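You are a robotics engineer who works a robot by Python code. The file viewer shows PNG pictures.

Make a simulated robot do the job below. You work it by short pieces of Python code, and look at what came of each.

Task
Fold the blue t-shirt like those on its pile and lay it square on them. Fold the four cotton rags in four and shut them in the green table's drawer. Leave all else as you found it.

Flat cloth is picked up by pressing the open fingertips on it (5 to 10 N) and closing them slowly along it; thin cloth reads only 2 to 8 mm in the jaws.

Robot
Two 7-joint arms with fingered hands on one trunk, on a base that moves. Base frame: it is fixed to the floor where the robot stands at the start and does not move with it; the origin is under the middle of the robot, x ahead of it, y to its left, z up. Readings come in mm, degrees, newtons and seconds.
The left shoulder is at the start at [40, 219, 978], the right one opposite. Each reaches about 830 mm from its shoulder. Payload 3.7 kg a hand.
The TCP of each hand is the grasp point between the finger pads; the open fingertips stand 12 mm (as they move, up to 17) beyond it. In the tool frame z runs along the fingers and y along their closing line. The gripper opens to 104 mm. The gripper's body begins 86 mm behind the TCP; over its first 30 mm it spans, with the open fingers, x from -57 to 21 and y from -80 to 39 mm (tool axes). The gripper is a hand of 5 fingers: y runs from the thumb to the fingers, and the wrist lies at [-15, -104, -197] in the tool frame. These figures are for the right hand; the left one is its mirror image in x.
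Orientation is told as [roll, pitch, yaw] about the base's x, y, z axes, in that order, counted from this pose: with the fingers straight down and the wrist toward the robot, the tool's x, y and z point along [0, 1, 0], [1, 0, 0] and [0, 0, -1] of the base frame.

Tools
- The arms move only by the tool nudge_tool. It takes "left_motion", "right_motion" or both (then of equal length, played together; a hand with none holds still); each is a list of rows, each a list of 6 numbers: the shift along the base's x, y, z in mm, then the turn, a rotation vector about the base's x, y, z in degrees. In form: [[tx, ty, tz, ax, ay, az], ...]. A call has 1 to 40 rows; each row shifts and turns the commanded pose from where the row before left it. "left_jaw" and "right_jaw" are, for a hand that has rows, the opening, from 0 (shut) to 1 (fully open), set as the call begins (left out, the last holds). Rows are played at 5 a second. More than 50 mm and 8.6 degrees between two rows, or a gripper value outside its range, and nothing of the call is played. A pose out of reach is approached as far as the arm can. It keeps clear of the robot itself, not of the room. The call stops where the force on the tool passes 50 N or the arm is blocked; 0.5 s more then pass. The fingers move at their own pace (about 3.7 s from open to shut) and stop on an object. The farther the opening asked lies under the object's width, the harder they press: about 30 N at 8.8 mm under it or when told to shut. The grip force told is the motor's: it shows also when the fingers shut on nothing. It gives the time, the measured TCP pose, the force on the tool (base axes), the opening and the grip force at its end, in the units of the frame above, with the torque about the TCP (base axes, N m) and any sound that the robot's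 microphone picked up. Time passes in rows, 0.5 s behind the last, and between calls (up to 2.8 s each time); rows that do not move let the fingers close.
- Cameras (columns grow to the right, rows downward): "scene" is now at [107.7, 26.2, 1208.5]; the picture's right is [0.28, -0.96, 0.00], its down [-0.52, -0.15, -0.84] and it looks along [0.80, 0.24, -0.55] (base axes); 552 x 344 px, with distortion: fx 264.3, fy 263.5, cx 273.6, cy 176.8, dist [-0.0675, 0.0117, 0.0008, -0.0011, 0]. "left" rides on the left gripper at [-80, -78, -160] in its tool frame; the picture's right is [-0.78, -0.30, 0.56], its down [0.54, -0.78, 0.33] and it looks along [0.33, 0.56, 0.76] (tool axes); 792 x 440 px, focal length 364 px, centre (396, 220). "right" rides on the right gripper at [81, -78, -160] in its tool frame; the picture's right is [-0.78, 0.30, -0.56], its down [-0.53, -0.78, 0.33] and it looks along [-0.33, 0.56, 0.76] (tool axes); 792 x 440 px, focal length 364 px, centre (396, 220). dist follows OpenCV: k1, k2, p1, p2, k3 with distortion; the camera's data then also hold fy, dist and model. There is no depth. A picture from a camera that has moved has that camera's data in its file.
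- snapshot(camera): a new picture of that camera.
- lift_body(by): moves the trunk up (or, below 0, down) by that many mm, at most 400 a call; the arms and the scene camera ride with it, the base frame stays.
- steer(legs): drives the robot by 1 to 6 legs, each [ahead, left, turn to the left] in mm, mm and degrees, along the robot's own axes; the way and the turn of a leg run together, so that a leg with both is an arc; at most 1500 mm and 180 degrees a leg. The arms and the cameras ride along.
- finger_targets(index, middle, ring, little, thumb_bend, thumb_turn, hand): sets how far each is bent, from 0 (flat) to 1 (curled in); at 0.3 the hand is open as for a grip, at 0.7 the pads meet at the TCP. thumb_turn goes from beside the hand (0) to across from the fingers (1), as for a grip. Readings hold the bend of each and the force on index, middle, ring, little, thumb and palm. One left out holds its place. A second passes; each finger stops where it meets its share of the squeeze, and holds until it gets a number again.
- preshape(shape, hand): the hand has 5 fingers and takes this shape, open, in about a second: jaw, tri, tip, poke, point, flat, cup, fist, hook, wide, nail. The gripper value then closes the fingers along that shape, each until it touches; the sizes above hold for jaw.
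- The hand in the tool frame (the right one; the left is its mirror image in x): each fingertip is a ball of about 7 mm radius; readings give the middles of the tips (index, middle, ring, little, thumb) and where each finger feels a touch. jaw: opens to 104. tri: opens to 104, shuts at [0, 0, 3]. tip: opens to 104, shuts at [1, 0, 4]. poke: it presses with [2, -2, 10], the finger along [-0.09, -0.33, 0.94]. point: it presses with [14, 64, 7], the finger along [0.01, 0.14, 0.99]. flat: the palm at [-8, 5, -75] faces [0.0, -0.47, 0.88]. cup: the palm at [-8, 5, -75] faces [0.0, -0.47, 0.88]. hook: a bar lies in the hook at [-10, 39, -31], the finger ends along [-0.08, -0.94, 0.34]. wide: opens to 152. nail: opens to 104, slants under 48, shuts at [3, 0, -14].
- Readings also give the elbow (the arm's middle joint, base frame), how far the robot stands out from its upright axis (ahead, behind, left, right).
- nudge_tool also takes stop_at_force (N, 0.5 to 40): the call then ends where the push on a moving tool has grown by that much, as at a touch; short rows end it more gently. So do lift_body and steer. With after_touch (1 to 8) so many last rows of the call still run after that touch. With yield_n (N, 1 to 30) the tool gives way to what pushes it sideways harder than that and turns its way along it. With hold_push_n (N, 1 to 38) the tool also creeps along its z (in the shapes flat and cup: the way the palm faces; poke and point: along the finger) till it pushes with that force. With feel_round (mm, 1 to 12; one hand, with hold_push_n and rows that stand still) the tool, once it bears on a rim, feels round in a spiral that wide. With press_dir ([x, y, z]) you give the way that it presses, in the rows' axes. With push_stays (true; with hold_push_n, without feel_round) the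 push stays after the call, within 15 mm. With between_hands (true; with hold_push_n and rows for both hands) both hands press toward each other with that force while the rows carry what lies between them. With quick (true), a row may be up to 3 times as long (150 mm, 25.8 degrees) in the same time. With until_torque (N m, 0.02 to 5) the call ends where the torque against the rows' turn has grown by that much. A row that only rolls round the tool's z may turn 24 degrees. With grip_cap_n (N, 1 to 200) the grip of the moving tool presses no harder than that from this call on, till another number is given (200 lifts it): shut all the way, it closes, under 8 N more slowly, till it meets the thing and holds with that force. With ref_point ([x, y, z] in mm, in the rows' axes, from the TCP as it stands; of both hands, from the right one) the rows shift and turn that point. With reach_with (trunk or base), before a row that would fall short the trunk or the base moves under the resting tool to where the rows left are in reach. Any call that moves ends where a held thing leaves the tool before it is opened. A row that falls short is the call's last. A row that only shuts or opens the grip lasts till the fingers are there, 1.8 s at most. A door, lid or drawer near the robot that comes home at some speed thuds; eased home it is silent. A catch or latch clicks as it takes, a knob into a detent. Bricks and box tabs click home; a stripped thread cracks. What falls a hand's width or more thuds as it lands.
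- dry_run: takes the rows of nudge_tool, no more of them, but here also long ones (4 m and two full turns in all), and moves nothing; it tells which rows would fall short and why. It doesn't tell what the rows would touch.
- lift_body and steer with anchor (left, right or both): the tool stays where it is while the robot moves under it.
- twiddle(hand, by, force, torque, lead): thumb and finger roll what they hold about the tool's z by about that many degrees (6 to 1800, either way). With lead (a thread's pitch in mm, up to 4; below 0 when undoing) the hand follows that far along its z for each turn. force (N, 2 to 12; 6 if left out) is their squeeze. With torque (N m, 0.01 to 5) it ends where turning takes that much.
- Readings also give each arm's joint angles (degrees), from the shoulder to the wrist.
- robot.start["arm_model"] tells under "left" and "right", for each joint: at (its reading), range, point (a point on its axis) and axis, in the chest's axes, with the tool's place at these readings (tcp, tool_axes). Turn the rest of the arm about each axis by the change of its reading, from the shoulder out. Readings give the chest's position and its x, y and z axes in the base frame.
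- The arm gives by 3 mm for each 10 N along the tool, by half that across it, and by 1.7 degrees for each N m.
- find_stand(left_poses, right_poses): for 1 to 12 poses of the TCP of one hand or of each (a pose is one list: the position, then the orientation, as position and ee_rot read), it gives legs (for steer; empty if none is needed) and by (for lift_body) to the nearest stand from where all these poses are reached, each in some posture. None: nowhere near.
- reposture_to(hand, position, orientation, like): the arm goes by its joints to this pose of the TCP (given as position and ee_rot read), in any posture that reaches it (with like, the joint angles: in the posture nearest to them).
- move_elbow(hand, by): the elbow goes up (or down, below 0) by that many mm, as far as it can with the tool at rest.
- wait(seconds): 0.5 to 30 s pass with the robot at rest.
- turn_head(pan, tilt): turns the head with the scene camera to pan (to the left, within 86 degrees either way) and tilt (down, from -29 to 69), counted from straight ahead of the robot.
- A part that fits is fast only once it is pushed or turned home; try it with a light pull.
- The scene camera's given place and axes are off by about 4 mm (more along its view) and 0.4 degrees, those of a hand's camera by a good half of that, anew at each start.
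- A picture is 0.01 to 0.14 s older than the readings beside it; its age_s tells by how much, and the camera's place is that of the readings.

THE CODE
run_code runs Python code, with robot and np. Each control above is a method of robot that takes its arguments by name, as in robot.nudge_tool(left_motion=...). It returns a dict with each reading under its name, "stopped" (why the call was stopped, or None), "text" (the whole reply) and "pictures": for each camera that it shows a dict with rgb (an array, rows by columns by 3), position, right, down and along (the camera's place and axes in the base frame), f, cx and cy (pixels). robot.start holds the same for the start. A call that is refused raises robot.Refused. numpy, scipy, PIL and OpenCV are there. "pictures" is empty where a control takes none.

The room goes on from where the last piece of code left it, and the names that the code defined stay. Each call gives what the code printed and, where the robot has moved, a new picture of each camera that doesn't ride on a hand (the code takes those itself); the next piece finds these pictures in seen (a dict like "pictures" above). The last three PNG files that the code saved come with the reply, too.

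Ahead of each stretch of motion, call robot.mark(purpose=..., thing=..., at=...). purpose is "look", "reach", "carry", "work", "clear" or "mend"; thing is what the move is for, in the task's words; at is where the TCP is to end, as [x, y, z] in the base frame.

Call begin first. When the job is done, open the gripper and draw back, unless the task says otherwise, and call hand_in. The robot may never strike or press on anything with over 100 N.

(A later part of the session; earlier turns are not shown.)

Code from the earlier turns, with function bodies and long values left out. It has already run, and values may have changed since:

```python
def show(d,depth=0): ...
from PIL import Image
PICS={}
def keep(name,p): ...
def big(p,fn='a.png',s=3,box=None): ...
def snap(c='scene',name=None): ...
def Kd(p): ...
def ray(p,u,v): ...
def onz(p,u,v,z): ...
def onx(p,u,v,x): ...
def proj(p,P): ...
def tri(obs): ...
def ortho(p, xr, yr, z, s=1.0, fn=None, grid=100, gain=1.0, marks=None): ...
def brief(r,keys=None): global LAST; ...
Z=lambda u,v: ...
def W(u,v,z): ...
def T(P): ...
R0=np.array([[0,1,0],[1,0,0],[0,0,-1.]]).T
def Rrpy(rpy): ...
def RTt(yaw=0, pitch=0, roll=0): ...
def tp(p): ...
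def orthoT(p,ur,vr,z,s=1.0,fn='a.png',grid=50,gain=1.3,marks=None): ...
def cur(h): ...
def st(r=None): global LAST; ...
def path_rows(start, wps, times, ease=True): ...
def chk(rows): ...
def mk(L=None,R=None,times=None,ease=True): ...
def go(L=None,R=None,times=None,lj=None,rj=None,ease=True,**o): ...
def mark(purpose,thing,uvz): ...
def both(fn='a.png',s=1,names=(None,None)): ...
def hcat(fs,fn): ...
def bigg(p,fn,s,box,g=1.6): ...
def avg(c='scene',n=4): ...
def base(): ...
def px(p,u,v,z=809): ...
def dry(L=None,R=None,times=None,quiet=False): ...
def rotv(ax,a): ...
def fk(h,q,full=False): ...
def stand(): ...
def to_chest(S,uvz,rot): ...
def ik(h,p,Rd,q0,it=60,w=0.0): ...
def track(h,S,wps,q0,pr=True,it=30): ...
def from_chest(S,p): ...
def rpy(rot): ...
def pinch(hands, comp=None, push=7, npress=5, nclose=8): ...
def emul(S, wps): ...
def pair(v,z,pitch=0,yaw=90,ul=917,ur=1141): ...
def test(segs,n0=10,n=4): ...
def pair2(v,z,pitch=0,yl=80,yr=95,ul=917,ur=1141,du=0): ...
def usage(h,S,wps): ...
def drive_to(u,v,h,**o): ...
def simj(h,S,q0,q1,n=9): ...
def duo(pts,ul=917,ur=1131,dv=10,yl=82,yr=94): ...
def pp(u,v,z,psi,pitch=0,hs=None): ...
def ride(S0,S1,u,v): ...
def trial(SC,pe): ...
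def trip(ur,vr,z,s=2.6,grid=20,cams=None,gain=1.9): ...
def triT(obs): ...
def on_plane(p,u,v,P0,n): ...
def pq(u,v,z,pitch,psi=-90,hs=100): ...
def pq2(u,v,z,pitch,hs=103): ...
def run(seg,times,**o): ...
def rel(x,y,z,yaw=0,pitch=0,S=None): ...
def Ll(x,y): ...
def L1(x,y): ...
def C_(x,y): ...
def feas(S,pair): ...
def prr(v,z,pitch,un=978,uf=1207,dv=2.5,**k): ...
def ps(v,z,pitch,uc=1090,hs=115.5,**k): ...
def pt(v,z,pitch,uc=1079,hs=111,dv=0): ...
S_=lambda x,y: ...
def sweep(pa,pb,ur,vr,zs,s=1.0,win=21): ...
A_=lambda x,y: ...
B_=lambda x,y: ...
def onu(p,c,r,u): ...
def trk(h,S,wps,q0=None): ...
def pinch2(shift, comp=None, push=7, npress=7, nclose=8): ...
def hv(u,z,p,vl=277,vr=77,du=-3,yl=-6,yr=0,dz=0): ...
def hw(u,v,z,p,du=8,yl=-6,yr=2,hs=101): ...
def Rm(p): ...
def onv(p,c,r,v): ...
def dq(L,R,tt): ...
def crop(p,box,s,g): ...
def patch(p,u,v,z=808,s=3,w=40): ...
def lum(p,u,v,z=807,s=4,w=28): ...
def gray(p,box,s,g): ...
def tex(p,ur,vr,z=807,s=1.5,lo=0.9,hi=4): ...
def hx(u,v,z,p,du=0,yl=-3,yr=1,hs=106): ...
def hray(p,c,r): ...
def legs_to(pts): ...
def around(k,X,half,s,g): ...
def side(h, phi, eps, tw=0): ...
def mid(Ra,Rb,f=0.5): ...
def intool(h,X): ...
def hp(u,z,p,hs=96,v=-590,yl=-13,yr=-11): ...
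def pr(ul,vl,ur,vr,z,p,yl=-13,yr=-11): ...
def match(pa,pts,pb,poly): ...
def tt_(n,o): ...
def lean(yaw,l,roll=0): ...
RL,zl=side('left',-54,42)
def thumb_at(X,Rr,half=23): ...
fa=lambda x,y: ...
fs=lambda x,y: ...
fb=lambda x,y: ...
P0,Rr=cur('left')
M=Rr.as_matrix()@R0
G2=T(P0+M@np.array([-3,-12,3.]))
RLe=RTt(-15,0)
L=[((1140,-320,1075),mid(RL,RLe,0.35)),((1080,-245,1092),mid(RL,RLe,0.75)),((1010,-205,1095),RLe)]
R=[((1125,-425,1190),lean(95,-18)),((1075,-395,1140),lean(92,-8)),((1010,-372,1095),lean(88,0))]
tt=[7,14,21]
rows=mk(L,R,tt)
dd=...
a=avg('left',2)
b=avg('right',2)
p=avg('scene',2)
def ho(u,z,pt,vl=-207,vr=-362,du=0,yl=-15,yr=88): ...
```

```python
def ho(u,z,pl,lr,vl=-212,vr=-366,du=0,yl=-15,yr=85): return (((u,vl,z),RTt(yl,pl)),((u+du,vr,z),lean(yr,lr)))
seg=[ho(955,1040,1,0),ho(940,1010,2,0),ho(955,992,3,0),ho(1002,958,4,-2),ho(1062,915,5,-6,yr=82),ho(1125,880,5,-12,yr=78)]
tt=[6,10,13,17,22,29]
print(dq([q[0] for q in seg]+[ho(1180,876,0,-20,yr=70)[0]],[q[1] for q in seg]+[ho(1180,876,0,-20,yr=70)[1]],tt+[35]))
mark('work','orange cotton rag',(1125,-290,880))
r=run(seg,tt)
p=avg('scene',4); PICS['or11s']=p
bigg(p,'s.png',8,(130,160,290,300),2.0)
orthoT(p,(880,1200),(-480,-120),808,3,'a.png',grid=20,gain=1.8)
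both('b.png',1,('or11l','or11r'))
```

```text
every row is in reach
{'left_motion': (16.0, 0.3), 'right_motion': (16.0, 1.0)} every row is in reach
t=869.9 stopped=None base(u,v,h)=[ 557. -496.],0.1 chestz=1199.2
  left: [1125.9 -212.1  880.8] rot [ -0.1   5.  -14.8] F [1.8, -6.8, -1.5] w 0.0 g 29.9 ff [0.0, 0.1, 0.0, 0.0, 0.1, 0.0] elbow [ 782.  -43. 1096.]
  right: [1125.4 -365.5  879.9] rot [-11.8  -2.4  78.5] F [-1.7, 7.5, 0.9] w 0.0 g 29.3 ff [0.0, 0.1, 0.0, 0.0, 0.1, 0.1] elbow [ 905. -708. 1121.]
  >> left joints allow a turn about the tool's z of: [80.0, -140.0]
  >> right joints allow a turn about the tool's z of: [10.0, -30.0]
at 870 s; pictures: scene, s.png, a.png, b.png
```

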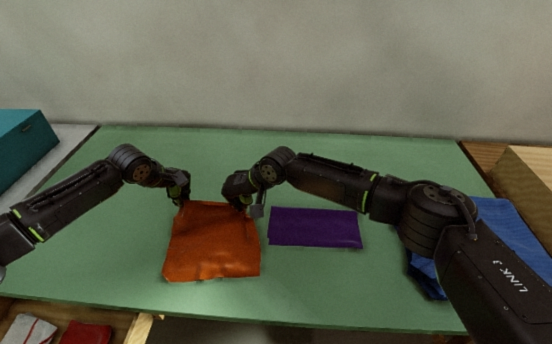

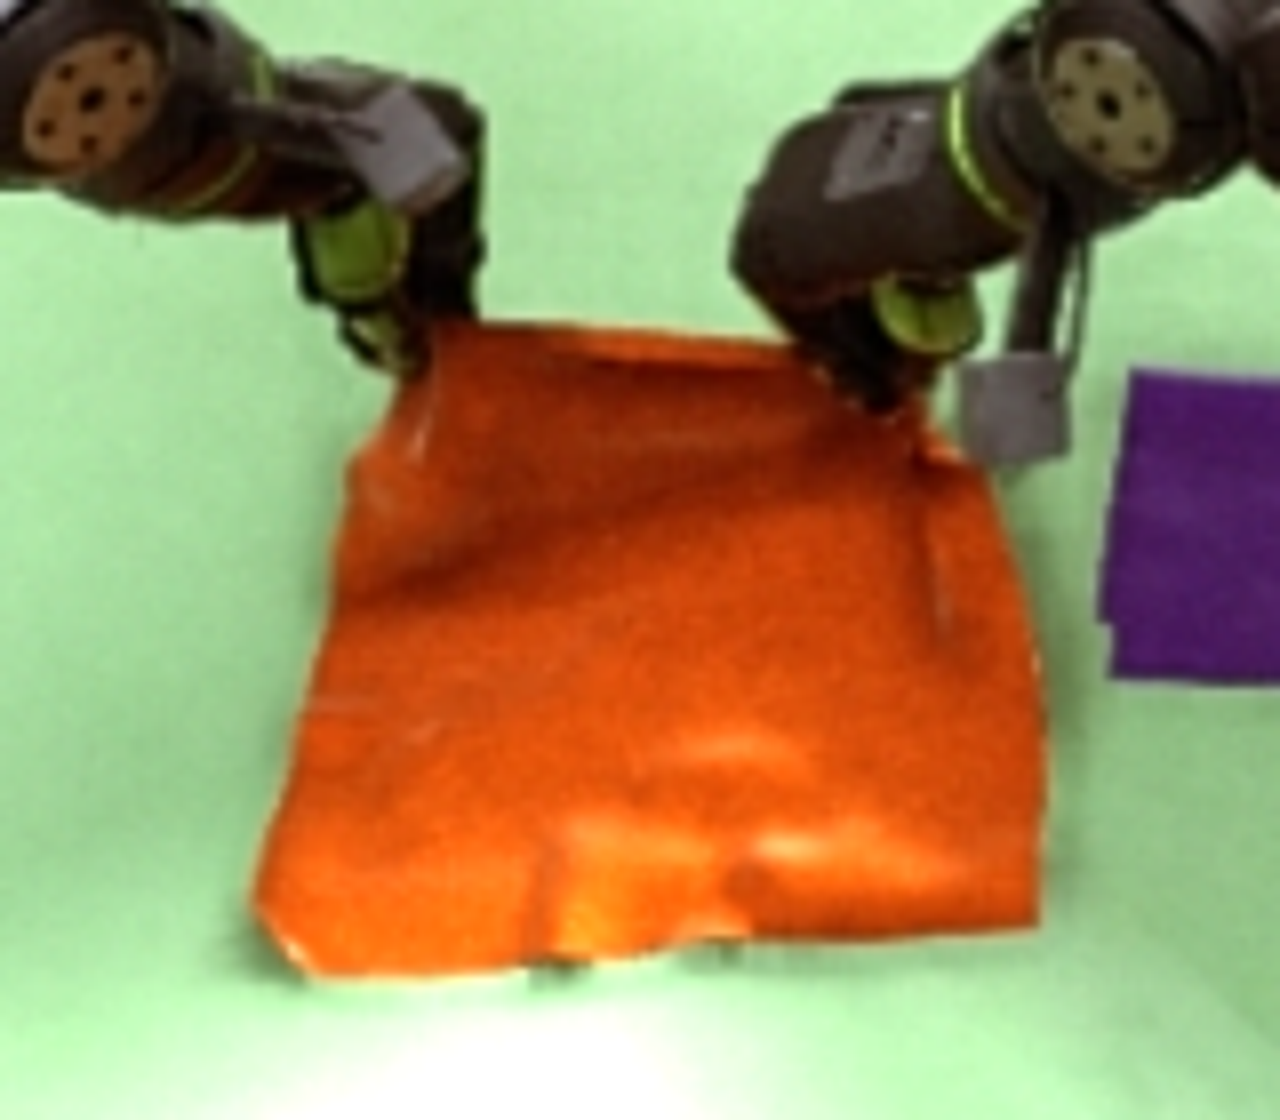

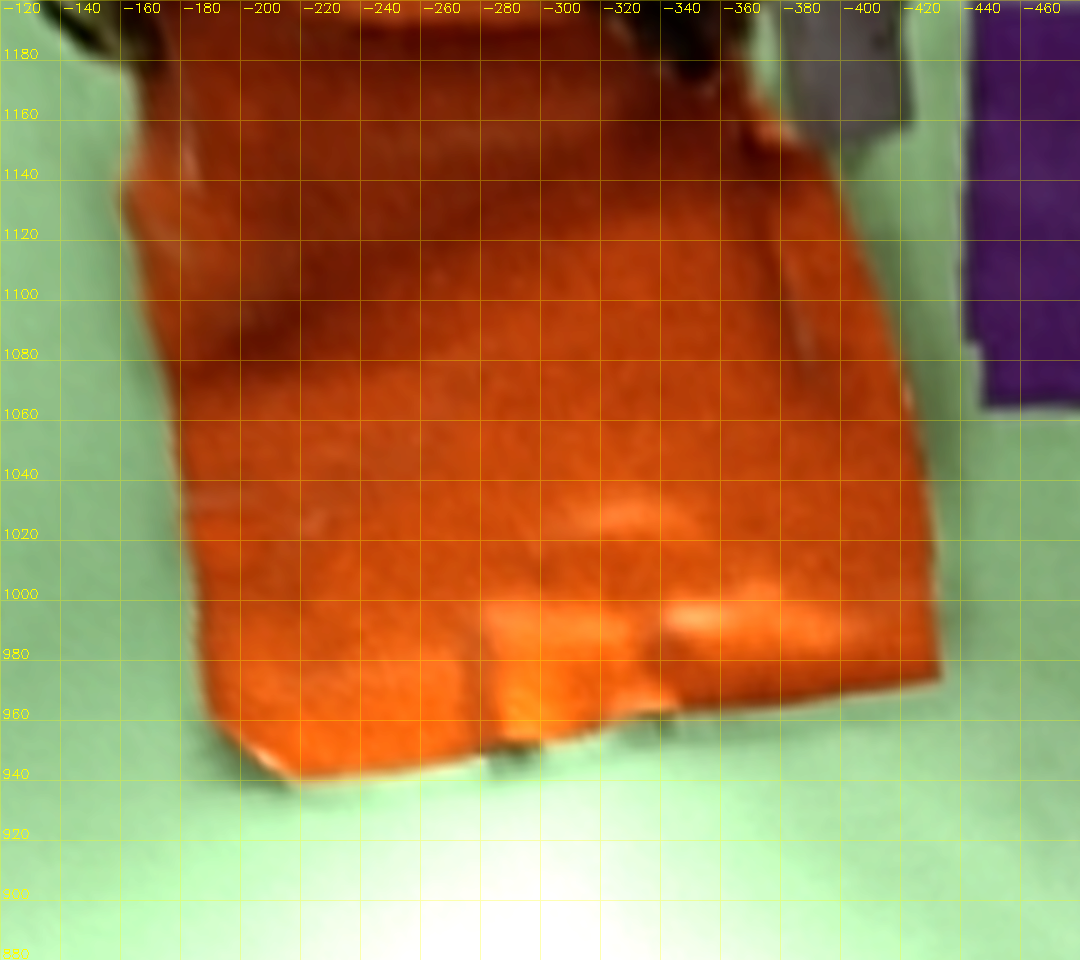

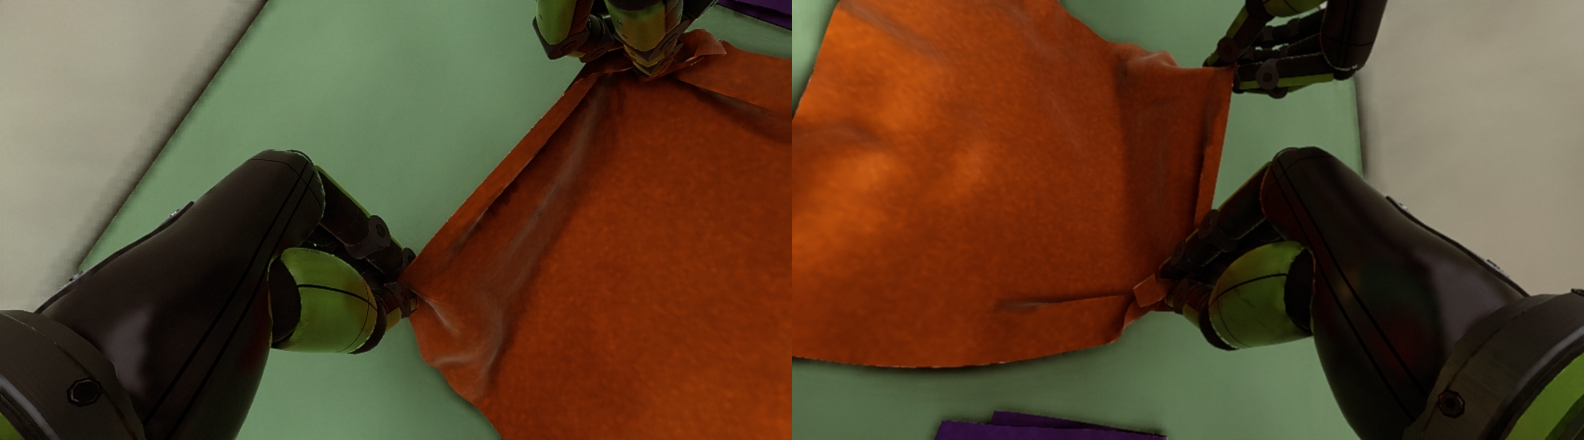

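```python
seg=[ho(1194,874,0,-20,vl=-203,vr=-349,du=-30,yl=-22,yr=72)]
mark('work','orange cotton rag',(1180,-276,874))
r=run(seg,[9])
p=avg('scene',4); PICS['or12s']=p
bigg(p,'s.png',8,(130,150,290,290),2.0)
orthoT(p,(920,1240),(-480,-120),808,3,'a.png',grid=20,gain=1.8)
both('b.png',1,('or12l','or12r'))
```

```text
{'left_motion': (9.6, 1.2), 'right_motion': (5.9, 1.4)} every row is in reach
t=872.2 stopped=None base(u,v,h)=[ 557. -496.],0.1 chestz=1199.2
  left: [1193.8 -200.7  874.2] rot [  0.2   0.2 -22. ] F [0.3, -3.6, -1.1] w 0.0 g 29.6 ff [0.1, 0.0, 0.1, 0.0, 0.0, 0.1] elbow [ 815.  -77. 1089.]
  right: [1165.5 -350.5  873.5] rot [-18.8  -6.   72.7] F [-0.3, 4.6, 0.1] w 0.0 g 30.0 ff [0.0, 0.0, 0.1, 0.0, 0.0, 0.0] elbow [ 902. -684. 1116.]
  >> left joints allow a turn about the tool's z of: [40.0, -120.0]
  >> right joints allow a turn about the tool's z of: [0.0, 0.0]
at 872 s; pictures: scene, s.png, a.png, b.png
```

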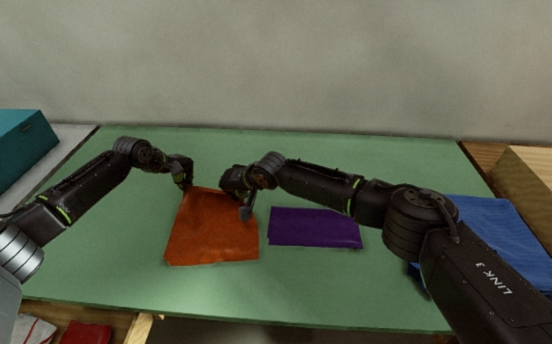

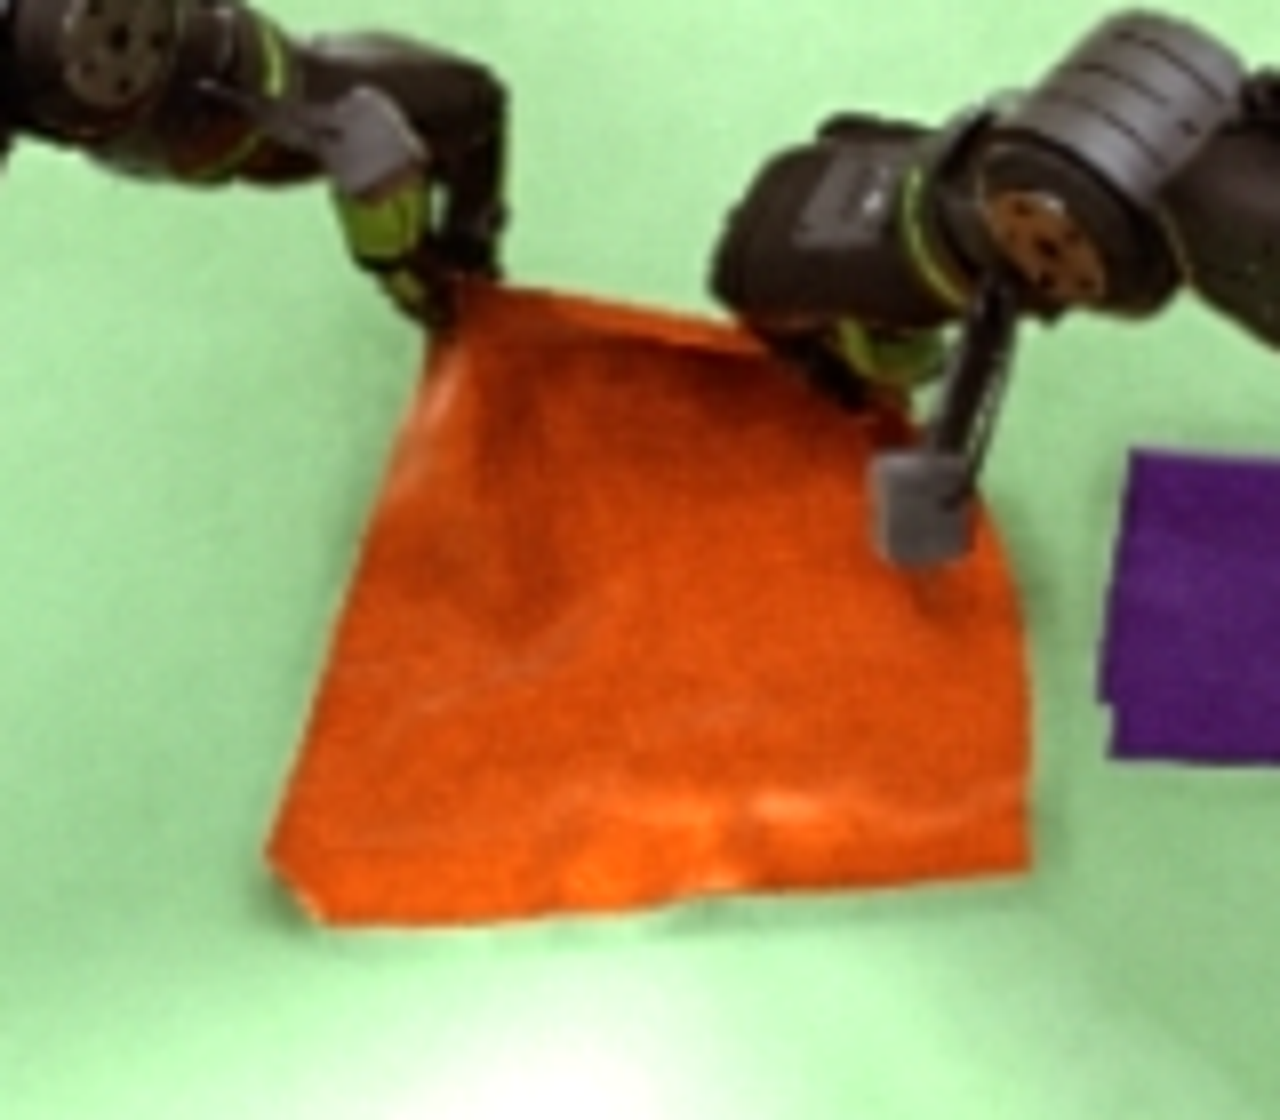

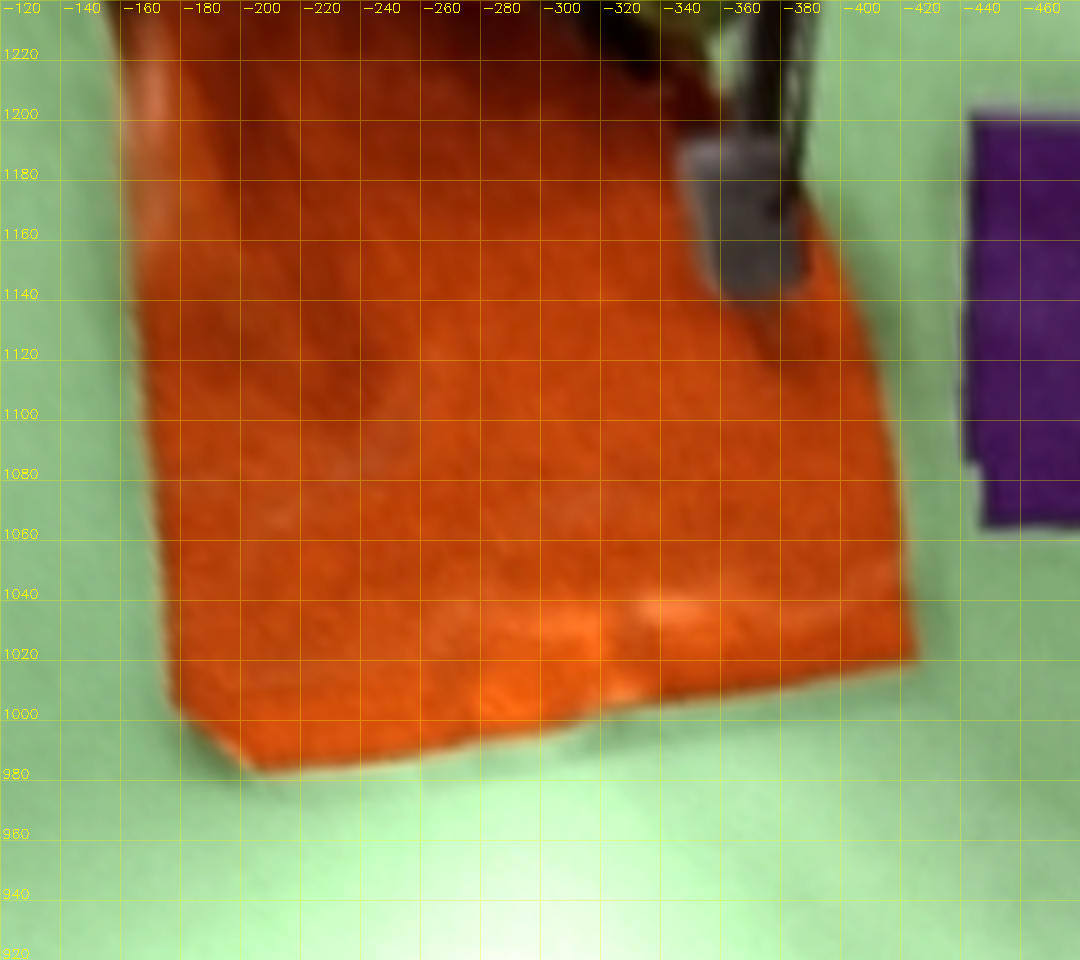

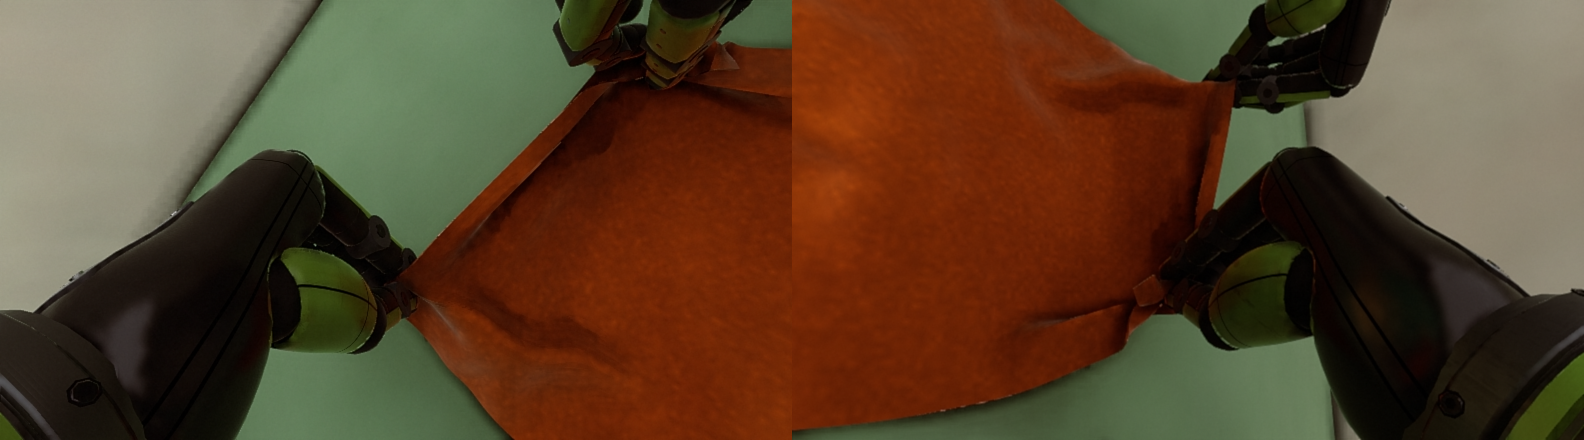

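```python
p=avg('scene',24); PICS['or12s']=p
im=p['rgb'].astype(float)[240:275,155:205]
ch=im[...,0]; lo,hi=np.percentile(ch[im[...,0]>1.5*im[...,1]],[2,99])
o=np.clip((ch-lo)/(hi-lo),0,1)*255
I1=Image.fromarray(o.astype(np.uint8)).resize((800,560),Image.BICUBIC).convert('RGB')
I2=Image.fromarray(np.clip(im*1.6,0,255).astype(np.uint8)).resize((800,560),Image.BICUBIC)
Image.fromarray(np.hstack([np.array(I1),np.array(I2)])).save('a.png')
for k in ('or11r','or12r','or11l','or12l'): print(k,proj(PICS[k],[W(990 if '12' in k else 950,-190,810)]))
```

```text
or11r [[145.42058017 -72.78985384]]
or12r [[  67.98615093 -124.91826631]]
or11l [[674.17784575 647.57380237]]
or12l [[nan nan]]
at 872 s; pictures: a.png
```

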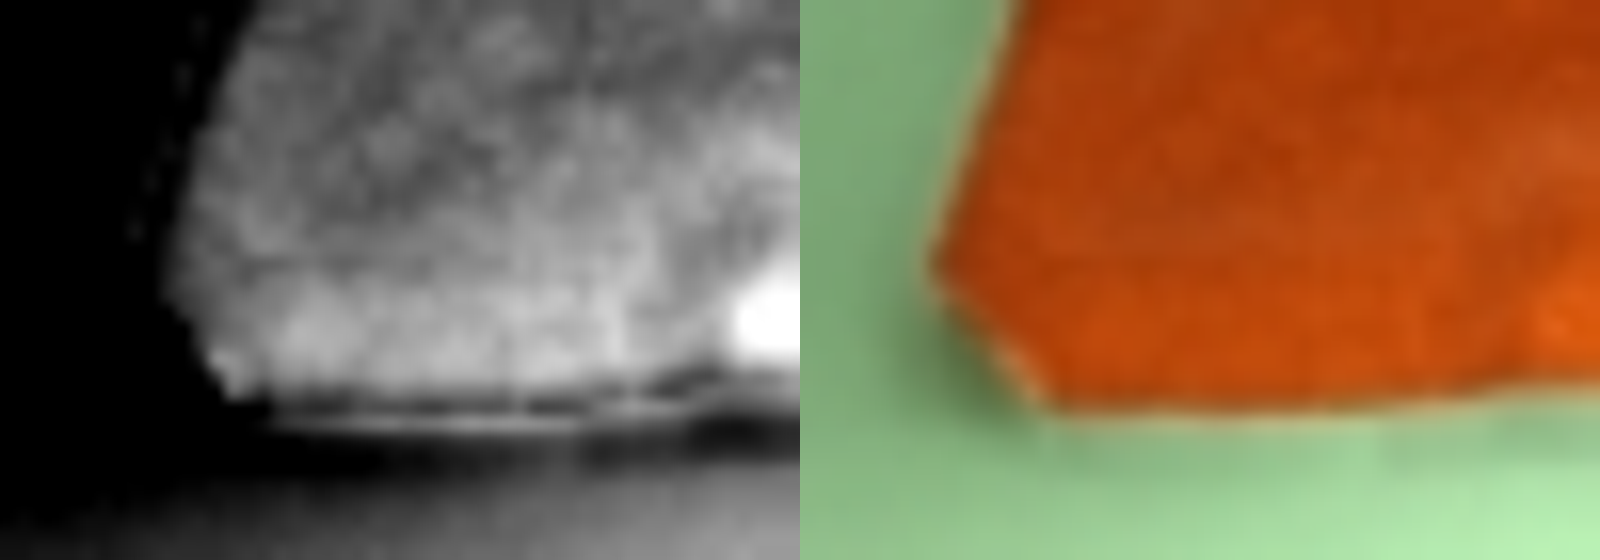

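```python
L=[((1140,-198,895),RTt(-18,-8)),((1085,-197,898),RTt(-13,-18)),((1040,-199,868),RTt(-8,-26)),((1014,-201,829),RTt(-5,-30))]
R=[((1140,-347,880),lean(82,-19)),((1105,-349,878),lean(95,-17)),((1070,-353,858),lean(106,-13)),((1049,-356,827),lean(115,-10))]
tt=[5,10,15,20]
t=dq(L,R,tt); print(t); assert 'every row' in t
mark('work','orange cotton rag',(1031,-278,828))
r=go(L,R,tt)
p=avg('scene',4); PICS['or13s']=p
orthoT(p,(920,1200),(-480,-120),812,3,'s.png',grid=20,gain=1.8)
a=avg('left',2); b=avg('right',2); PICS['or13l']=a; PICS['or13r']=b
bigg(a,'a.png',2.6,(300,0,792,440),2.2); bigg(b,'b.png',2.6,(0,0,520,440),2.2)
```

```text
every row is in reach
t=876.7 stopped=None base(u,v,h)=[ 557. -496.],0.1 chestz=1199.3
  left: [1012.9 -200.7  829. ] rot [  0.3 -29.9  -5.4] F [2.5, -4.8, -1.3] w 0.0 g 30.4 ff [0.1, 0.0, 0.0, 0.0, 0.1, 0.0] elbow [ 6.070e+02 -1.000e+00  1.047e+03]
  right: [1046.8 -355.2  827.4] rot [ -9.4   3.9 114.3] F [-2.2, 5.6, 1.3] w 0.0 g 30.7 ff [0.0, 0.0, 0.0, 0.0, 0.0, 0.1] elbow [ 894. -677. 1091.]
  >> left joints allow a turn about the tool's z of: [290.0, -150.0]
  >> right joints allow a turn about the tool's z of: [30.0, -20.0]
at 877 s; pictures: scene, s.png, a.png, b.png
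```

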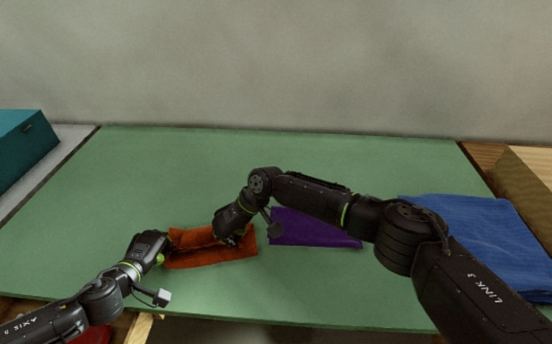

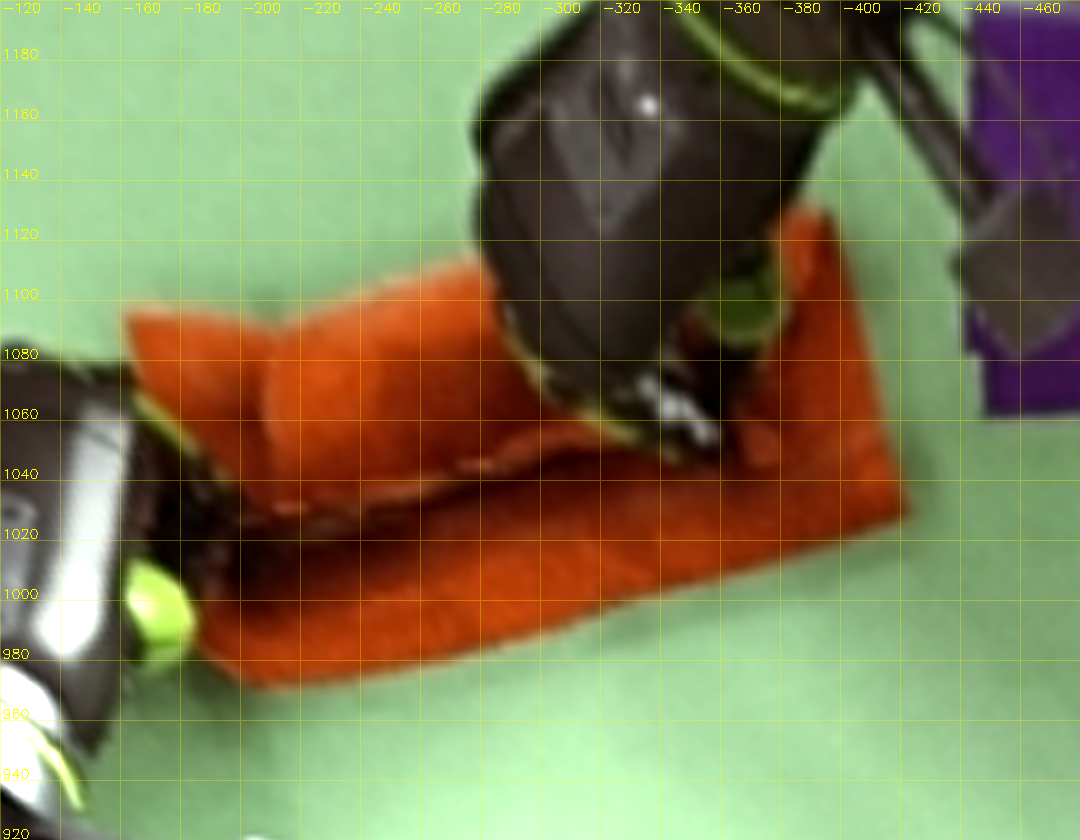

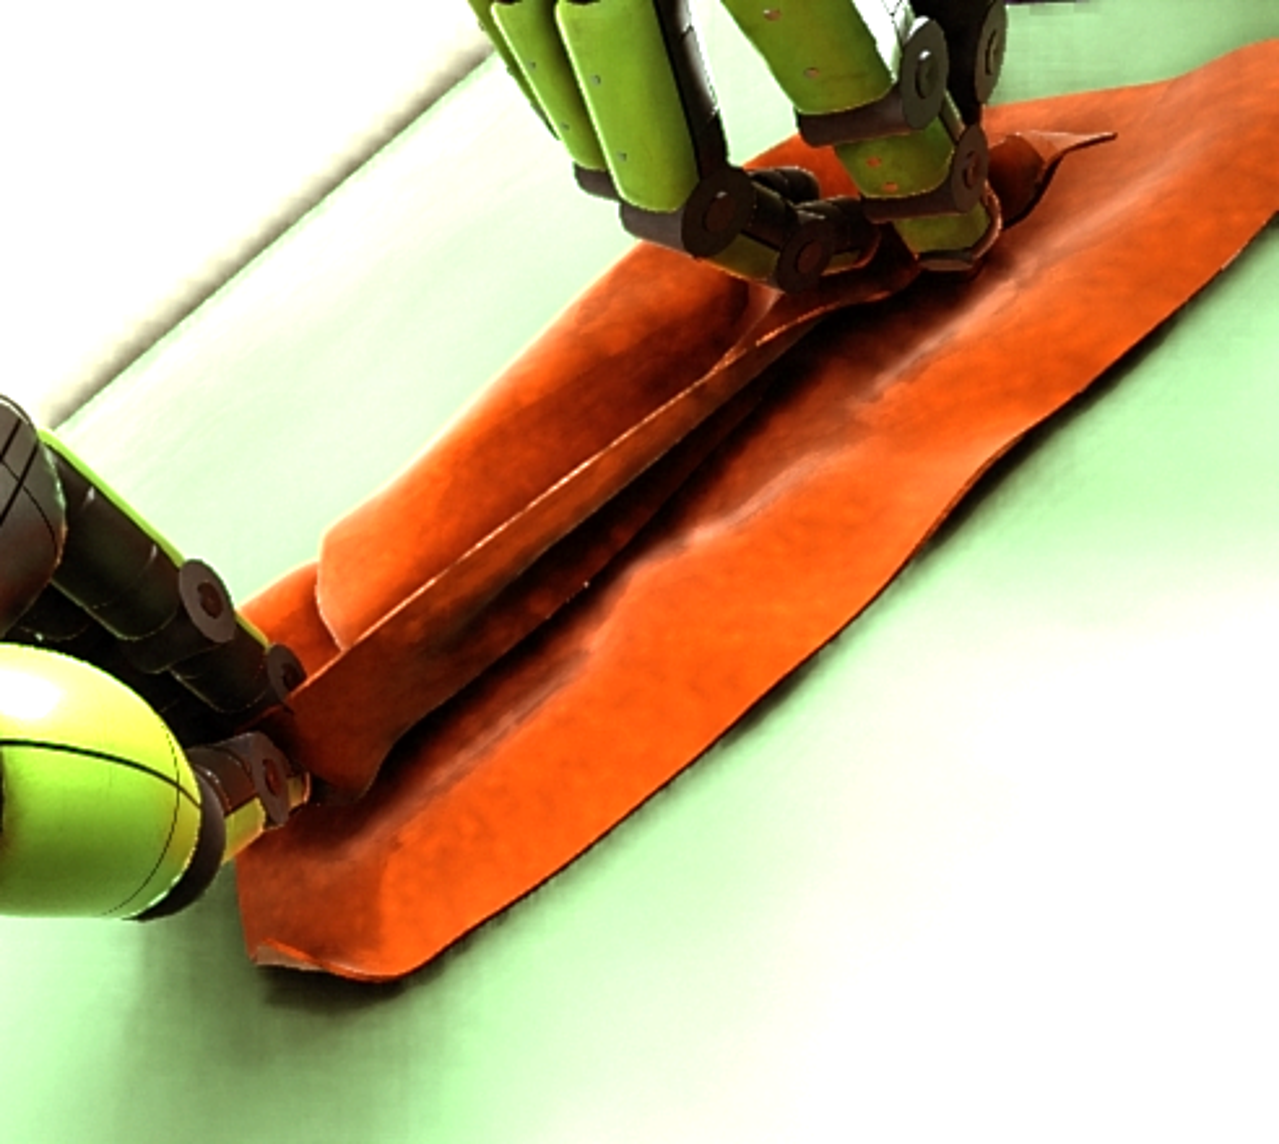

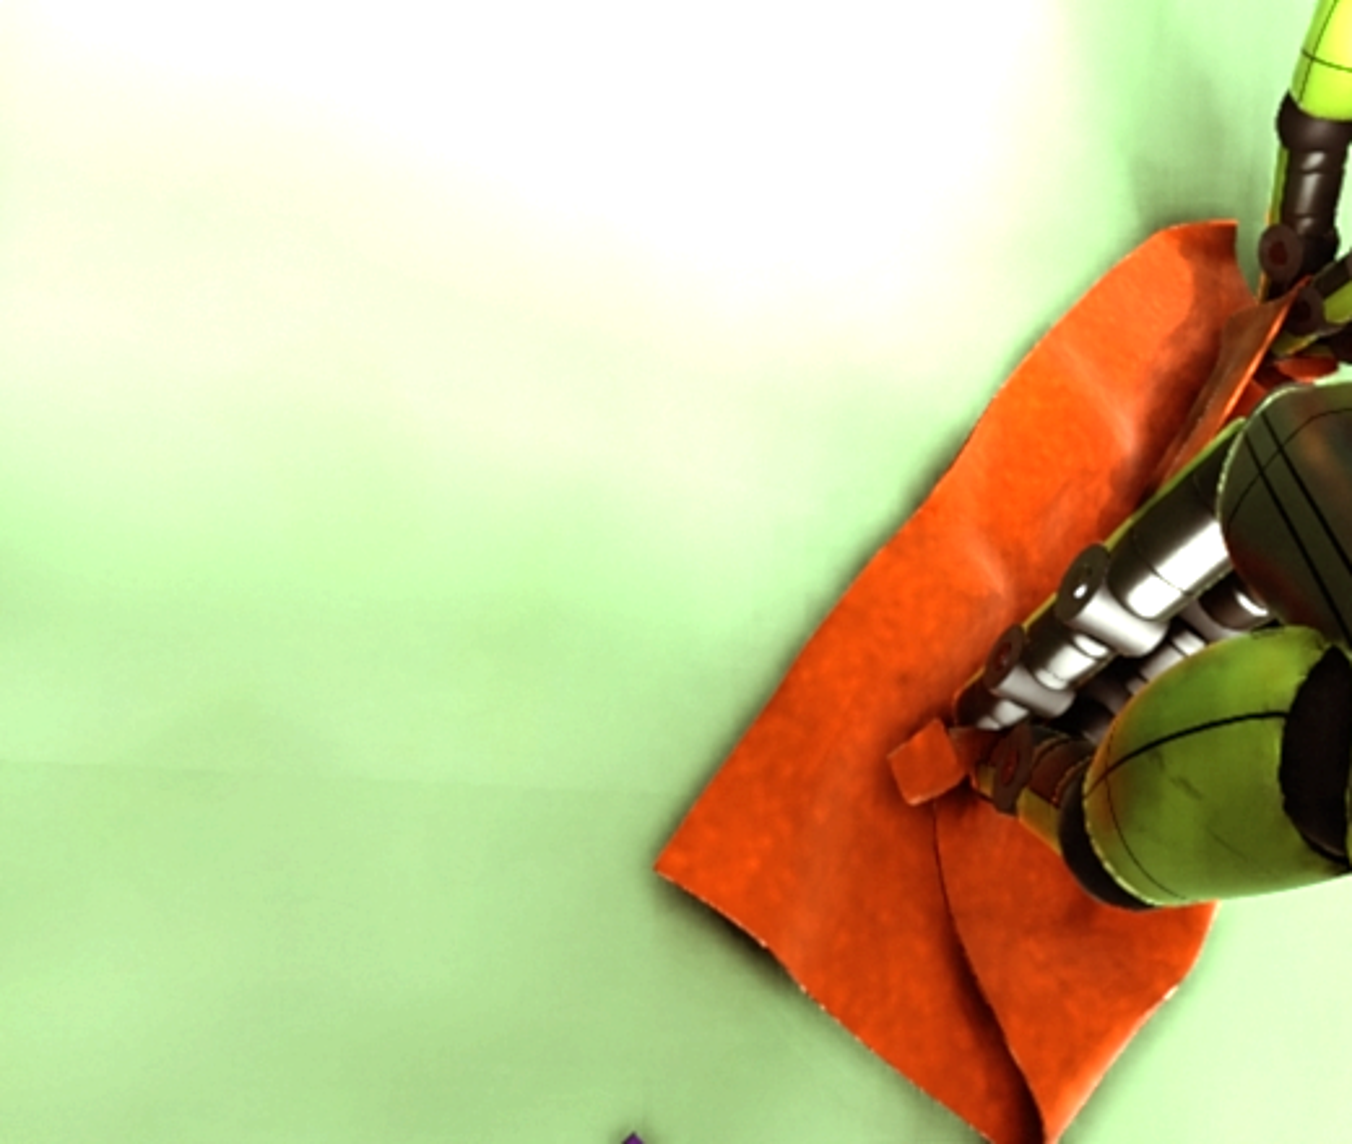

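```python
L=[((999,-203,827),RTt(-3,-30))]; R=[((1046,-356,824),RTt(124,0,-12))]
t=dq(L,R,[4]); print(t); assert 'every row' in t
mark('work','orange cotton rag',(1022,-280,825))
r=go(L,R,[4])
L=[((999,-203,827),RTt(-3,-30)),((982,-203,829),RTt(-3,-30)),((962,-202,848),RTt(-6,-27)),((962,-195,905),RTt(-25,-15)),((980,-190,960),RTt(-45,-6))]
R=[((1050,-368,823),RTt(127,0,-12)),((1050,-376,824),RTt(128,0,-12)),((1050,-378,850),RTt(124,0,-12)),((1060,-410,910),RTt(112,0,-10)),((1075,-480,965),RTt(100,0,-8))]
tt=[5,9,12,16,21]
t=dq(L,R,tt); print(t); assert 'every row' in t
mark('clear','orange cotton rag',(1075,-480,965))
r=go(L,R,tt,lj=0.35,rj=0.5)
p=avg('scene',4); PICS['or14s']=p
orthoT(p,(920,1200),(-480,-120),812,3,'s.png',grid=20,gain=1.8)
a=avg('left',2); b=avg('right',2); PICS['or14l']=a; PICS['or14r']=b
bigg(a,'a.png',2,(0,0,792,440),1.8); bigg(b,'b.png',2,(0,0,792,440),1.8)
```

```text
every row is in reach
t=878.0 stopped=None base(u,v,h)=[ 557. -496.],0.1 chestz=1199.3
  left: [1000.1 -204.2  826.8] rot [ -0.3 -30.2  -2.4] F [2.7, -4.3, -1.2] w 0.0 g 29.8 ff [0.1, 0.1, 0.0, 0.0, 0.0, 0.1] elbow [ 596.   -4. 1040.]
  right: [1047.2 -357.3  823.9] rot [-12.3   0.2 124.2] F [-2.8, 5.2, 1.9] w 0.0 g 30.8 ff [0.1, 0.0, 0.0, 0.0, 0.0, 0.0] elbow [ 889. -675. 1080.]
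  >> left joints allow a turn about the tool's z of: [290.0, -140.0]
  >> right joints allow a turn about the tool's z of: [40.0, -20.0]
every row is in reach
t=883.1 stopped=None base(u,v,h)=[ 557. -496.],0.1 chestz=1199.1
  left: [ 979.9 -187.9  959.6] rot [ -0.2  -6.1 -45. ] F [-0.2, 0.7, -0.3] w 36.0 g 0.0 ff [0.0, 0.0, 0.0, 0.1, 0.1, 0.0] elbow [ 633.   32. 1141.]
  right: [1076.5 -481.6  964.6] rot [-7.6  0.4 99.9] F [0.5, 0.7, -0.1] w 52.4 g 0.0 ff [0.0, 0.1, 0.1, 0.0, 0.1, 0.0] elbow [ 896. -815. 1150.]
  >> left joints allow a turn about the tool's z of: [170.0, -160.0]
  >> right joints allow a turn about the tool's z of: [210.0, -110.0]
at 883 s; pictures: scene, s.png, a.png, b.png
```

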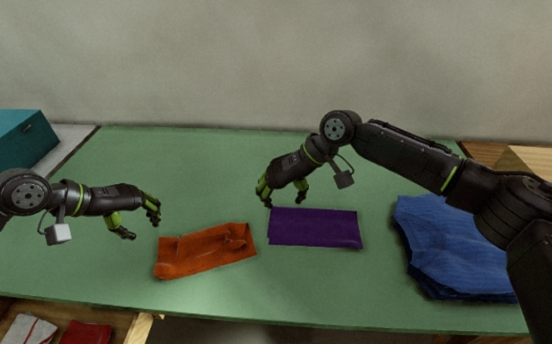

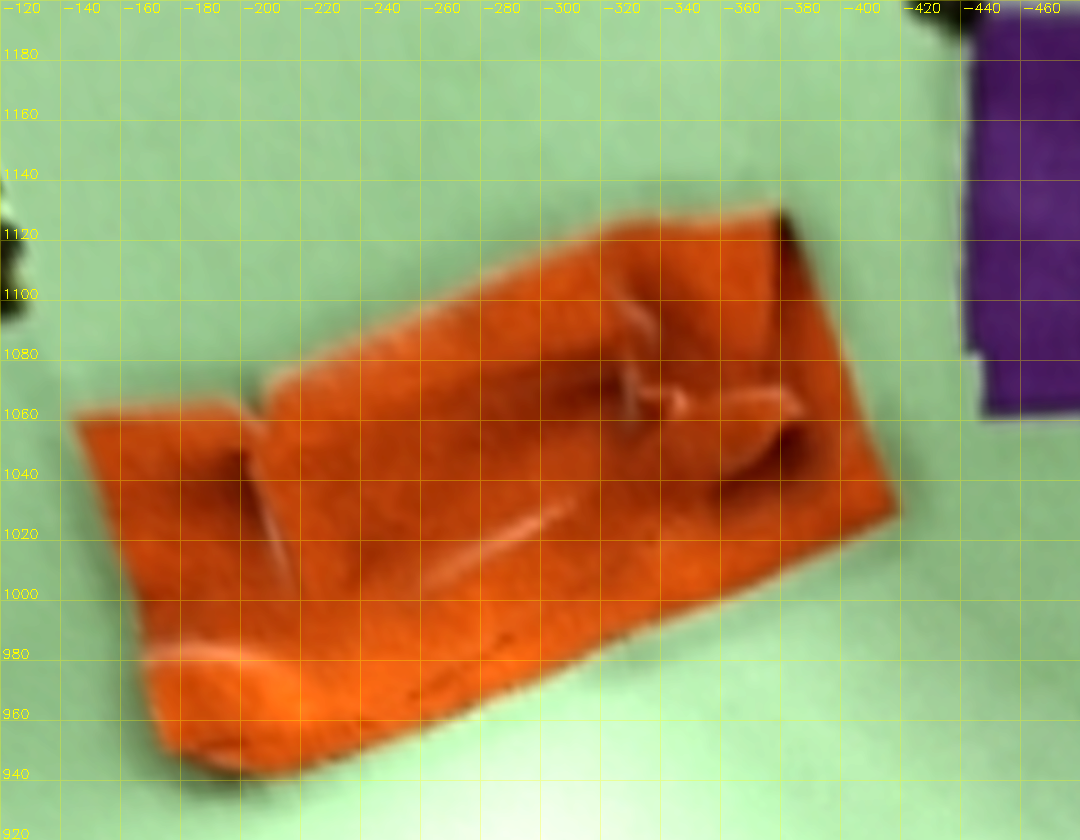

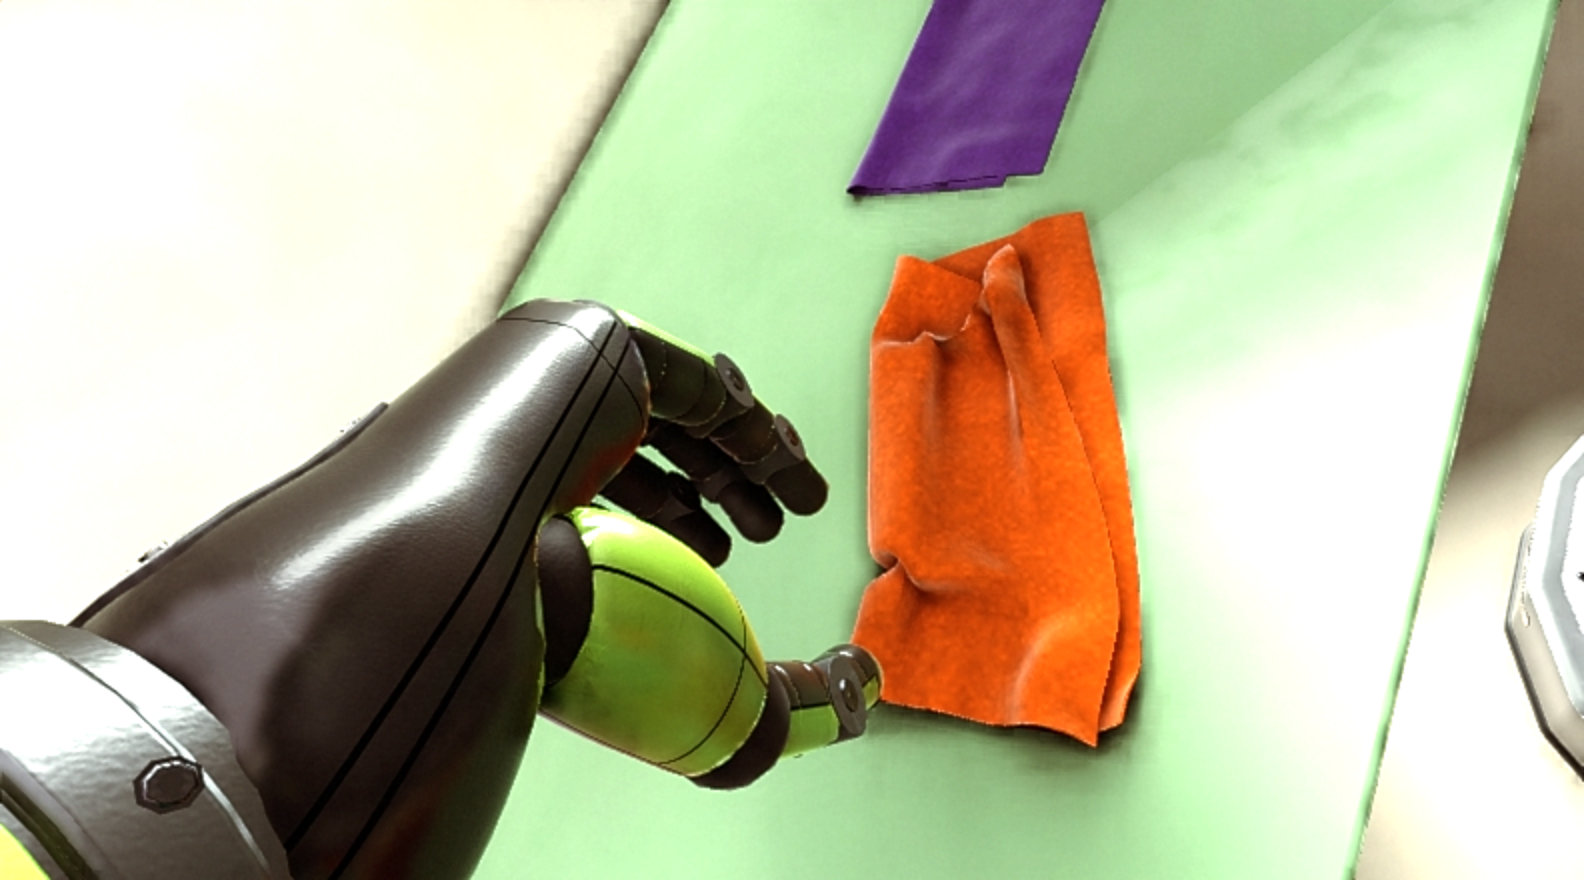

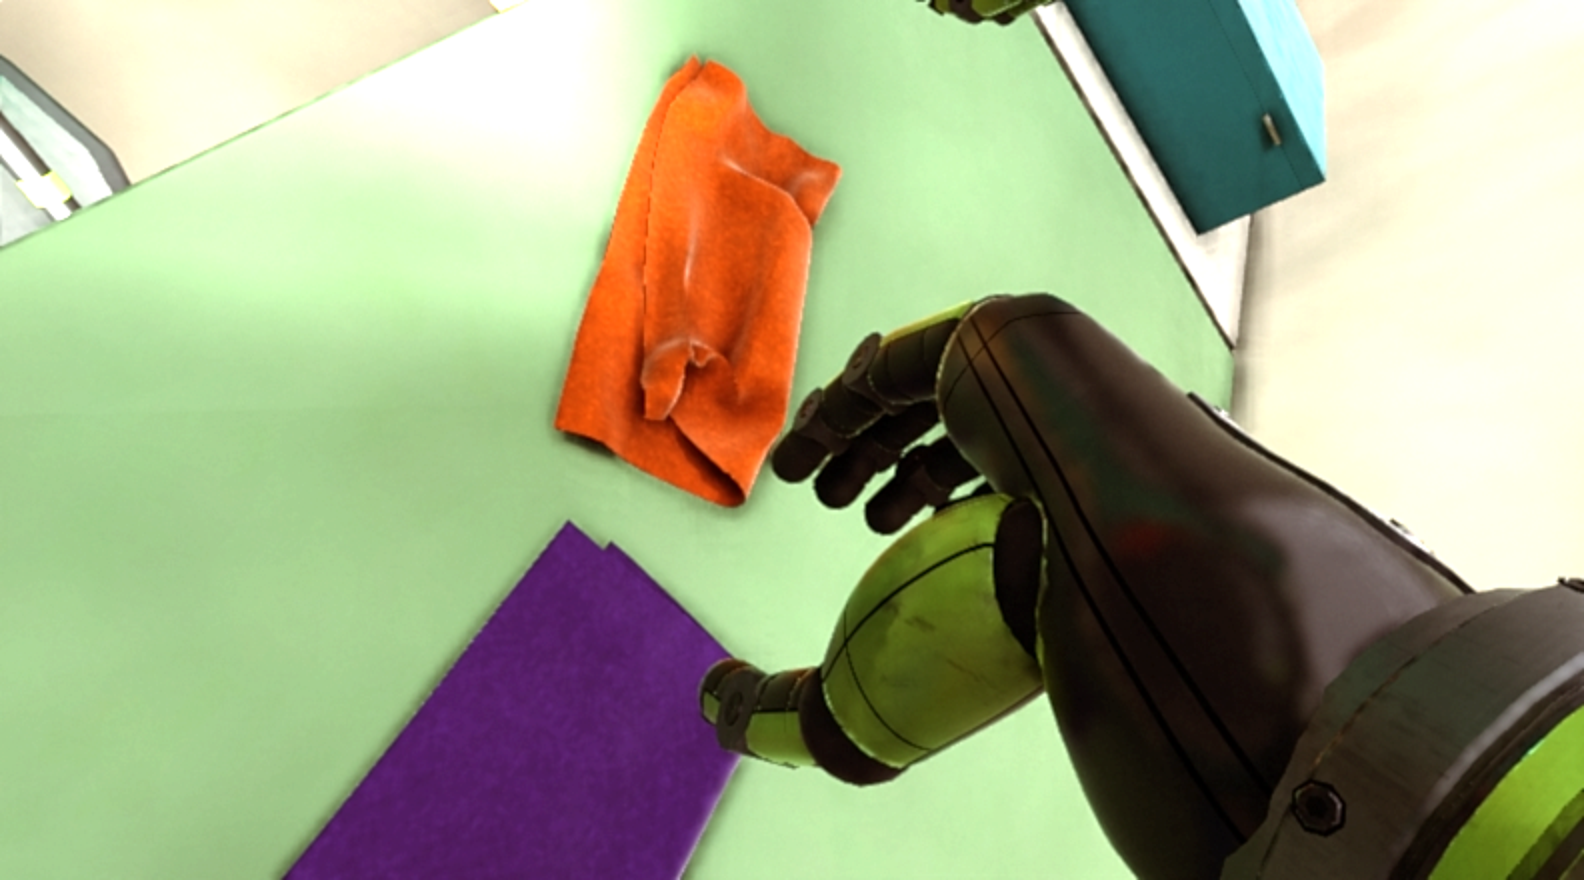

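```python
a=avg('left',4); b=avg('right',4); p=avg('scene',8); PICS['or14l']=a; PICS['or14r']=b; PICS['or14s']=p
bigg(a,'a.png',9,(420,90,570,240),1.6); bigg(b,'b.png',9,(265,130,415,270),1.6); bigg(p,'s.png',12,(145,210,270,290),1.6)
print([T(q['position']).round() for q in (a,b,p)])
```

```text
[array([ 856., -178., 1109.]), array([ 990., -576., 1112.]), array([ 664., -489., 1416.])]
at 883 s; pictures: a.png, b.png, s.png
```

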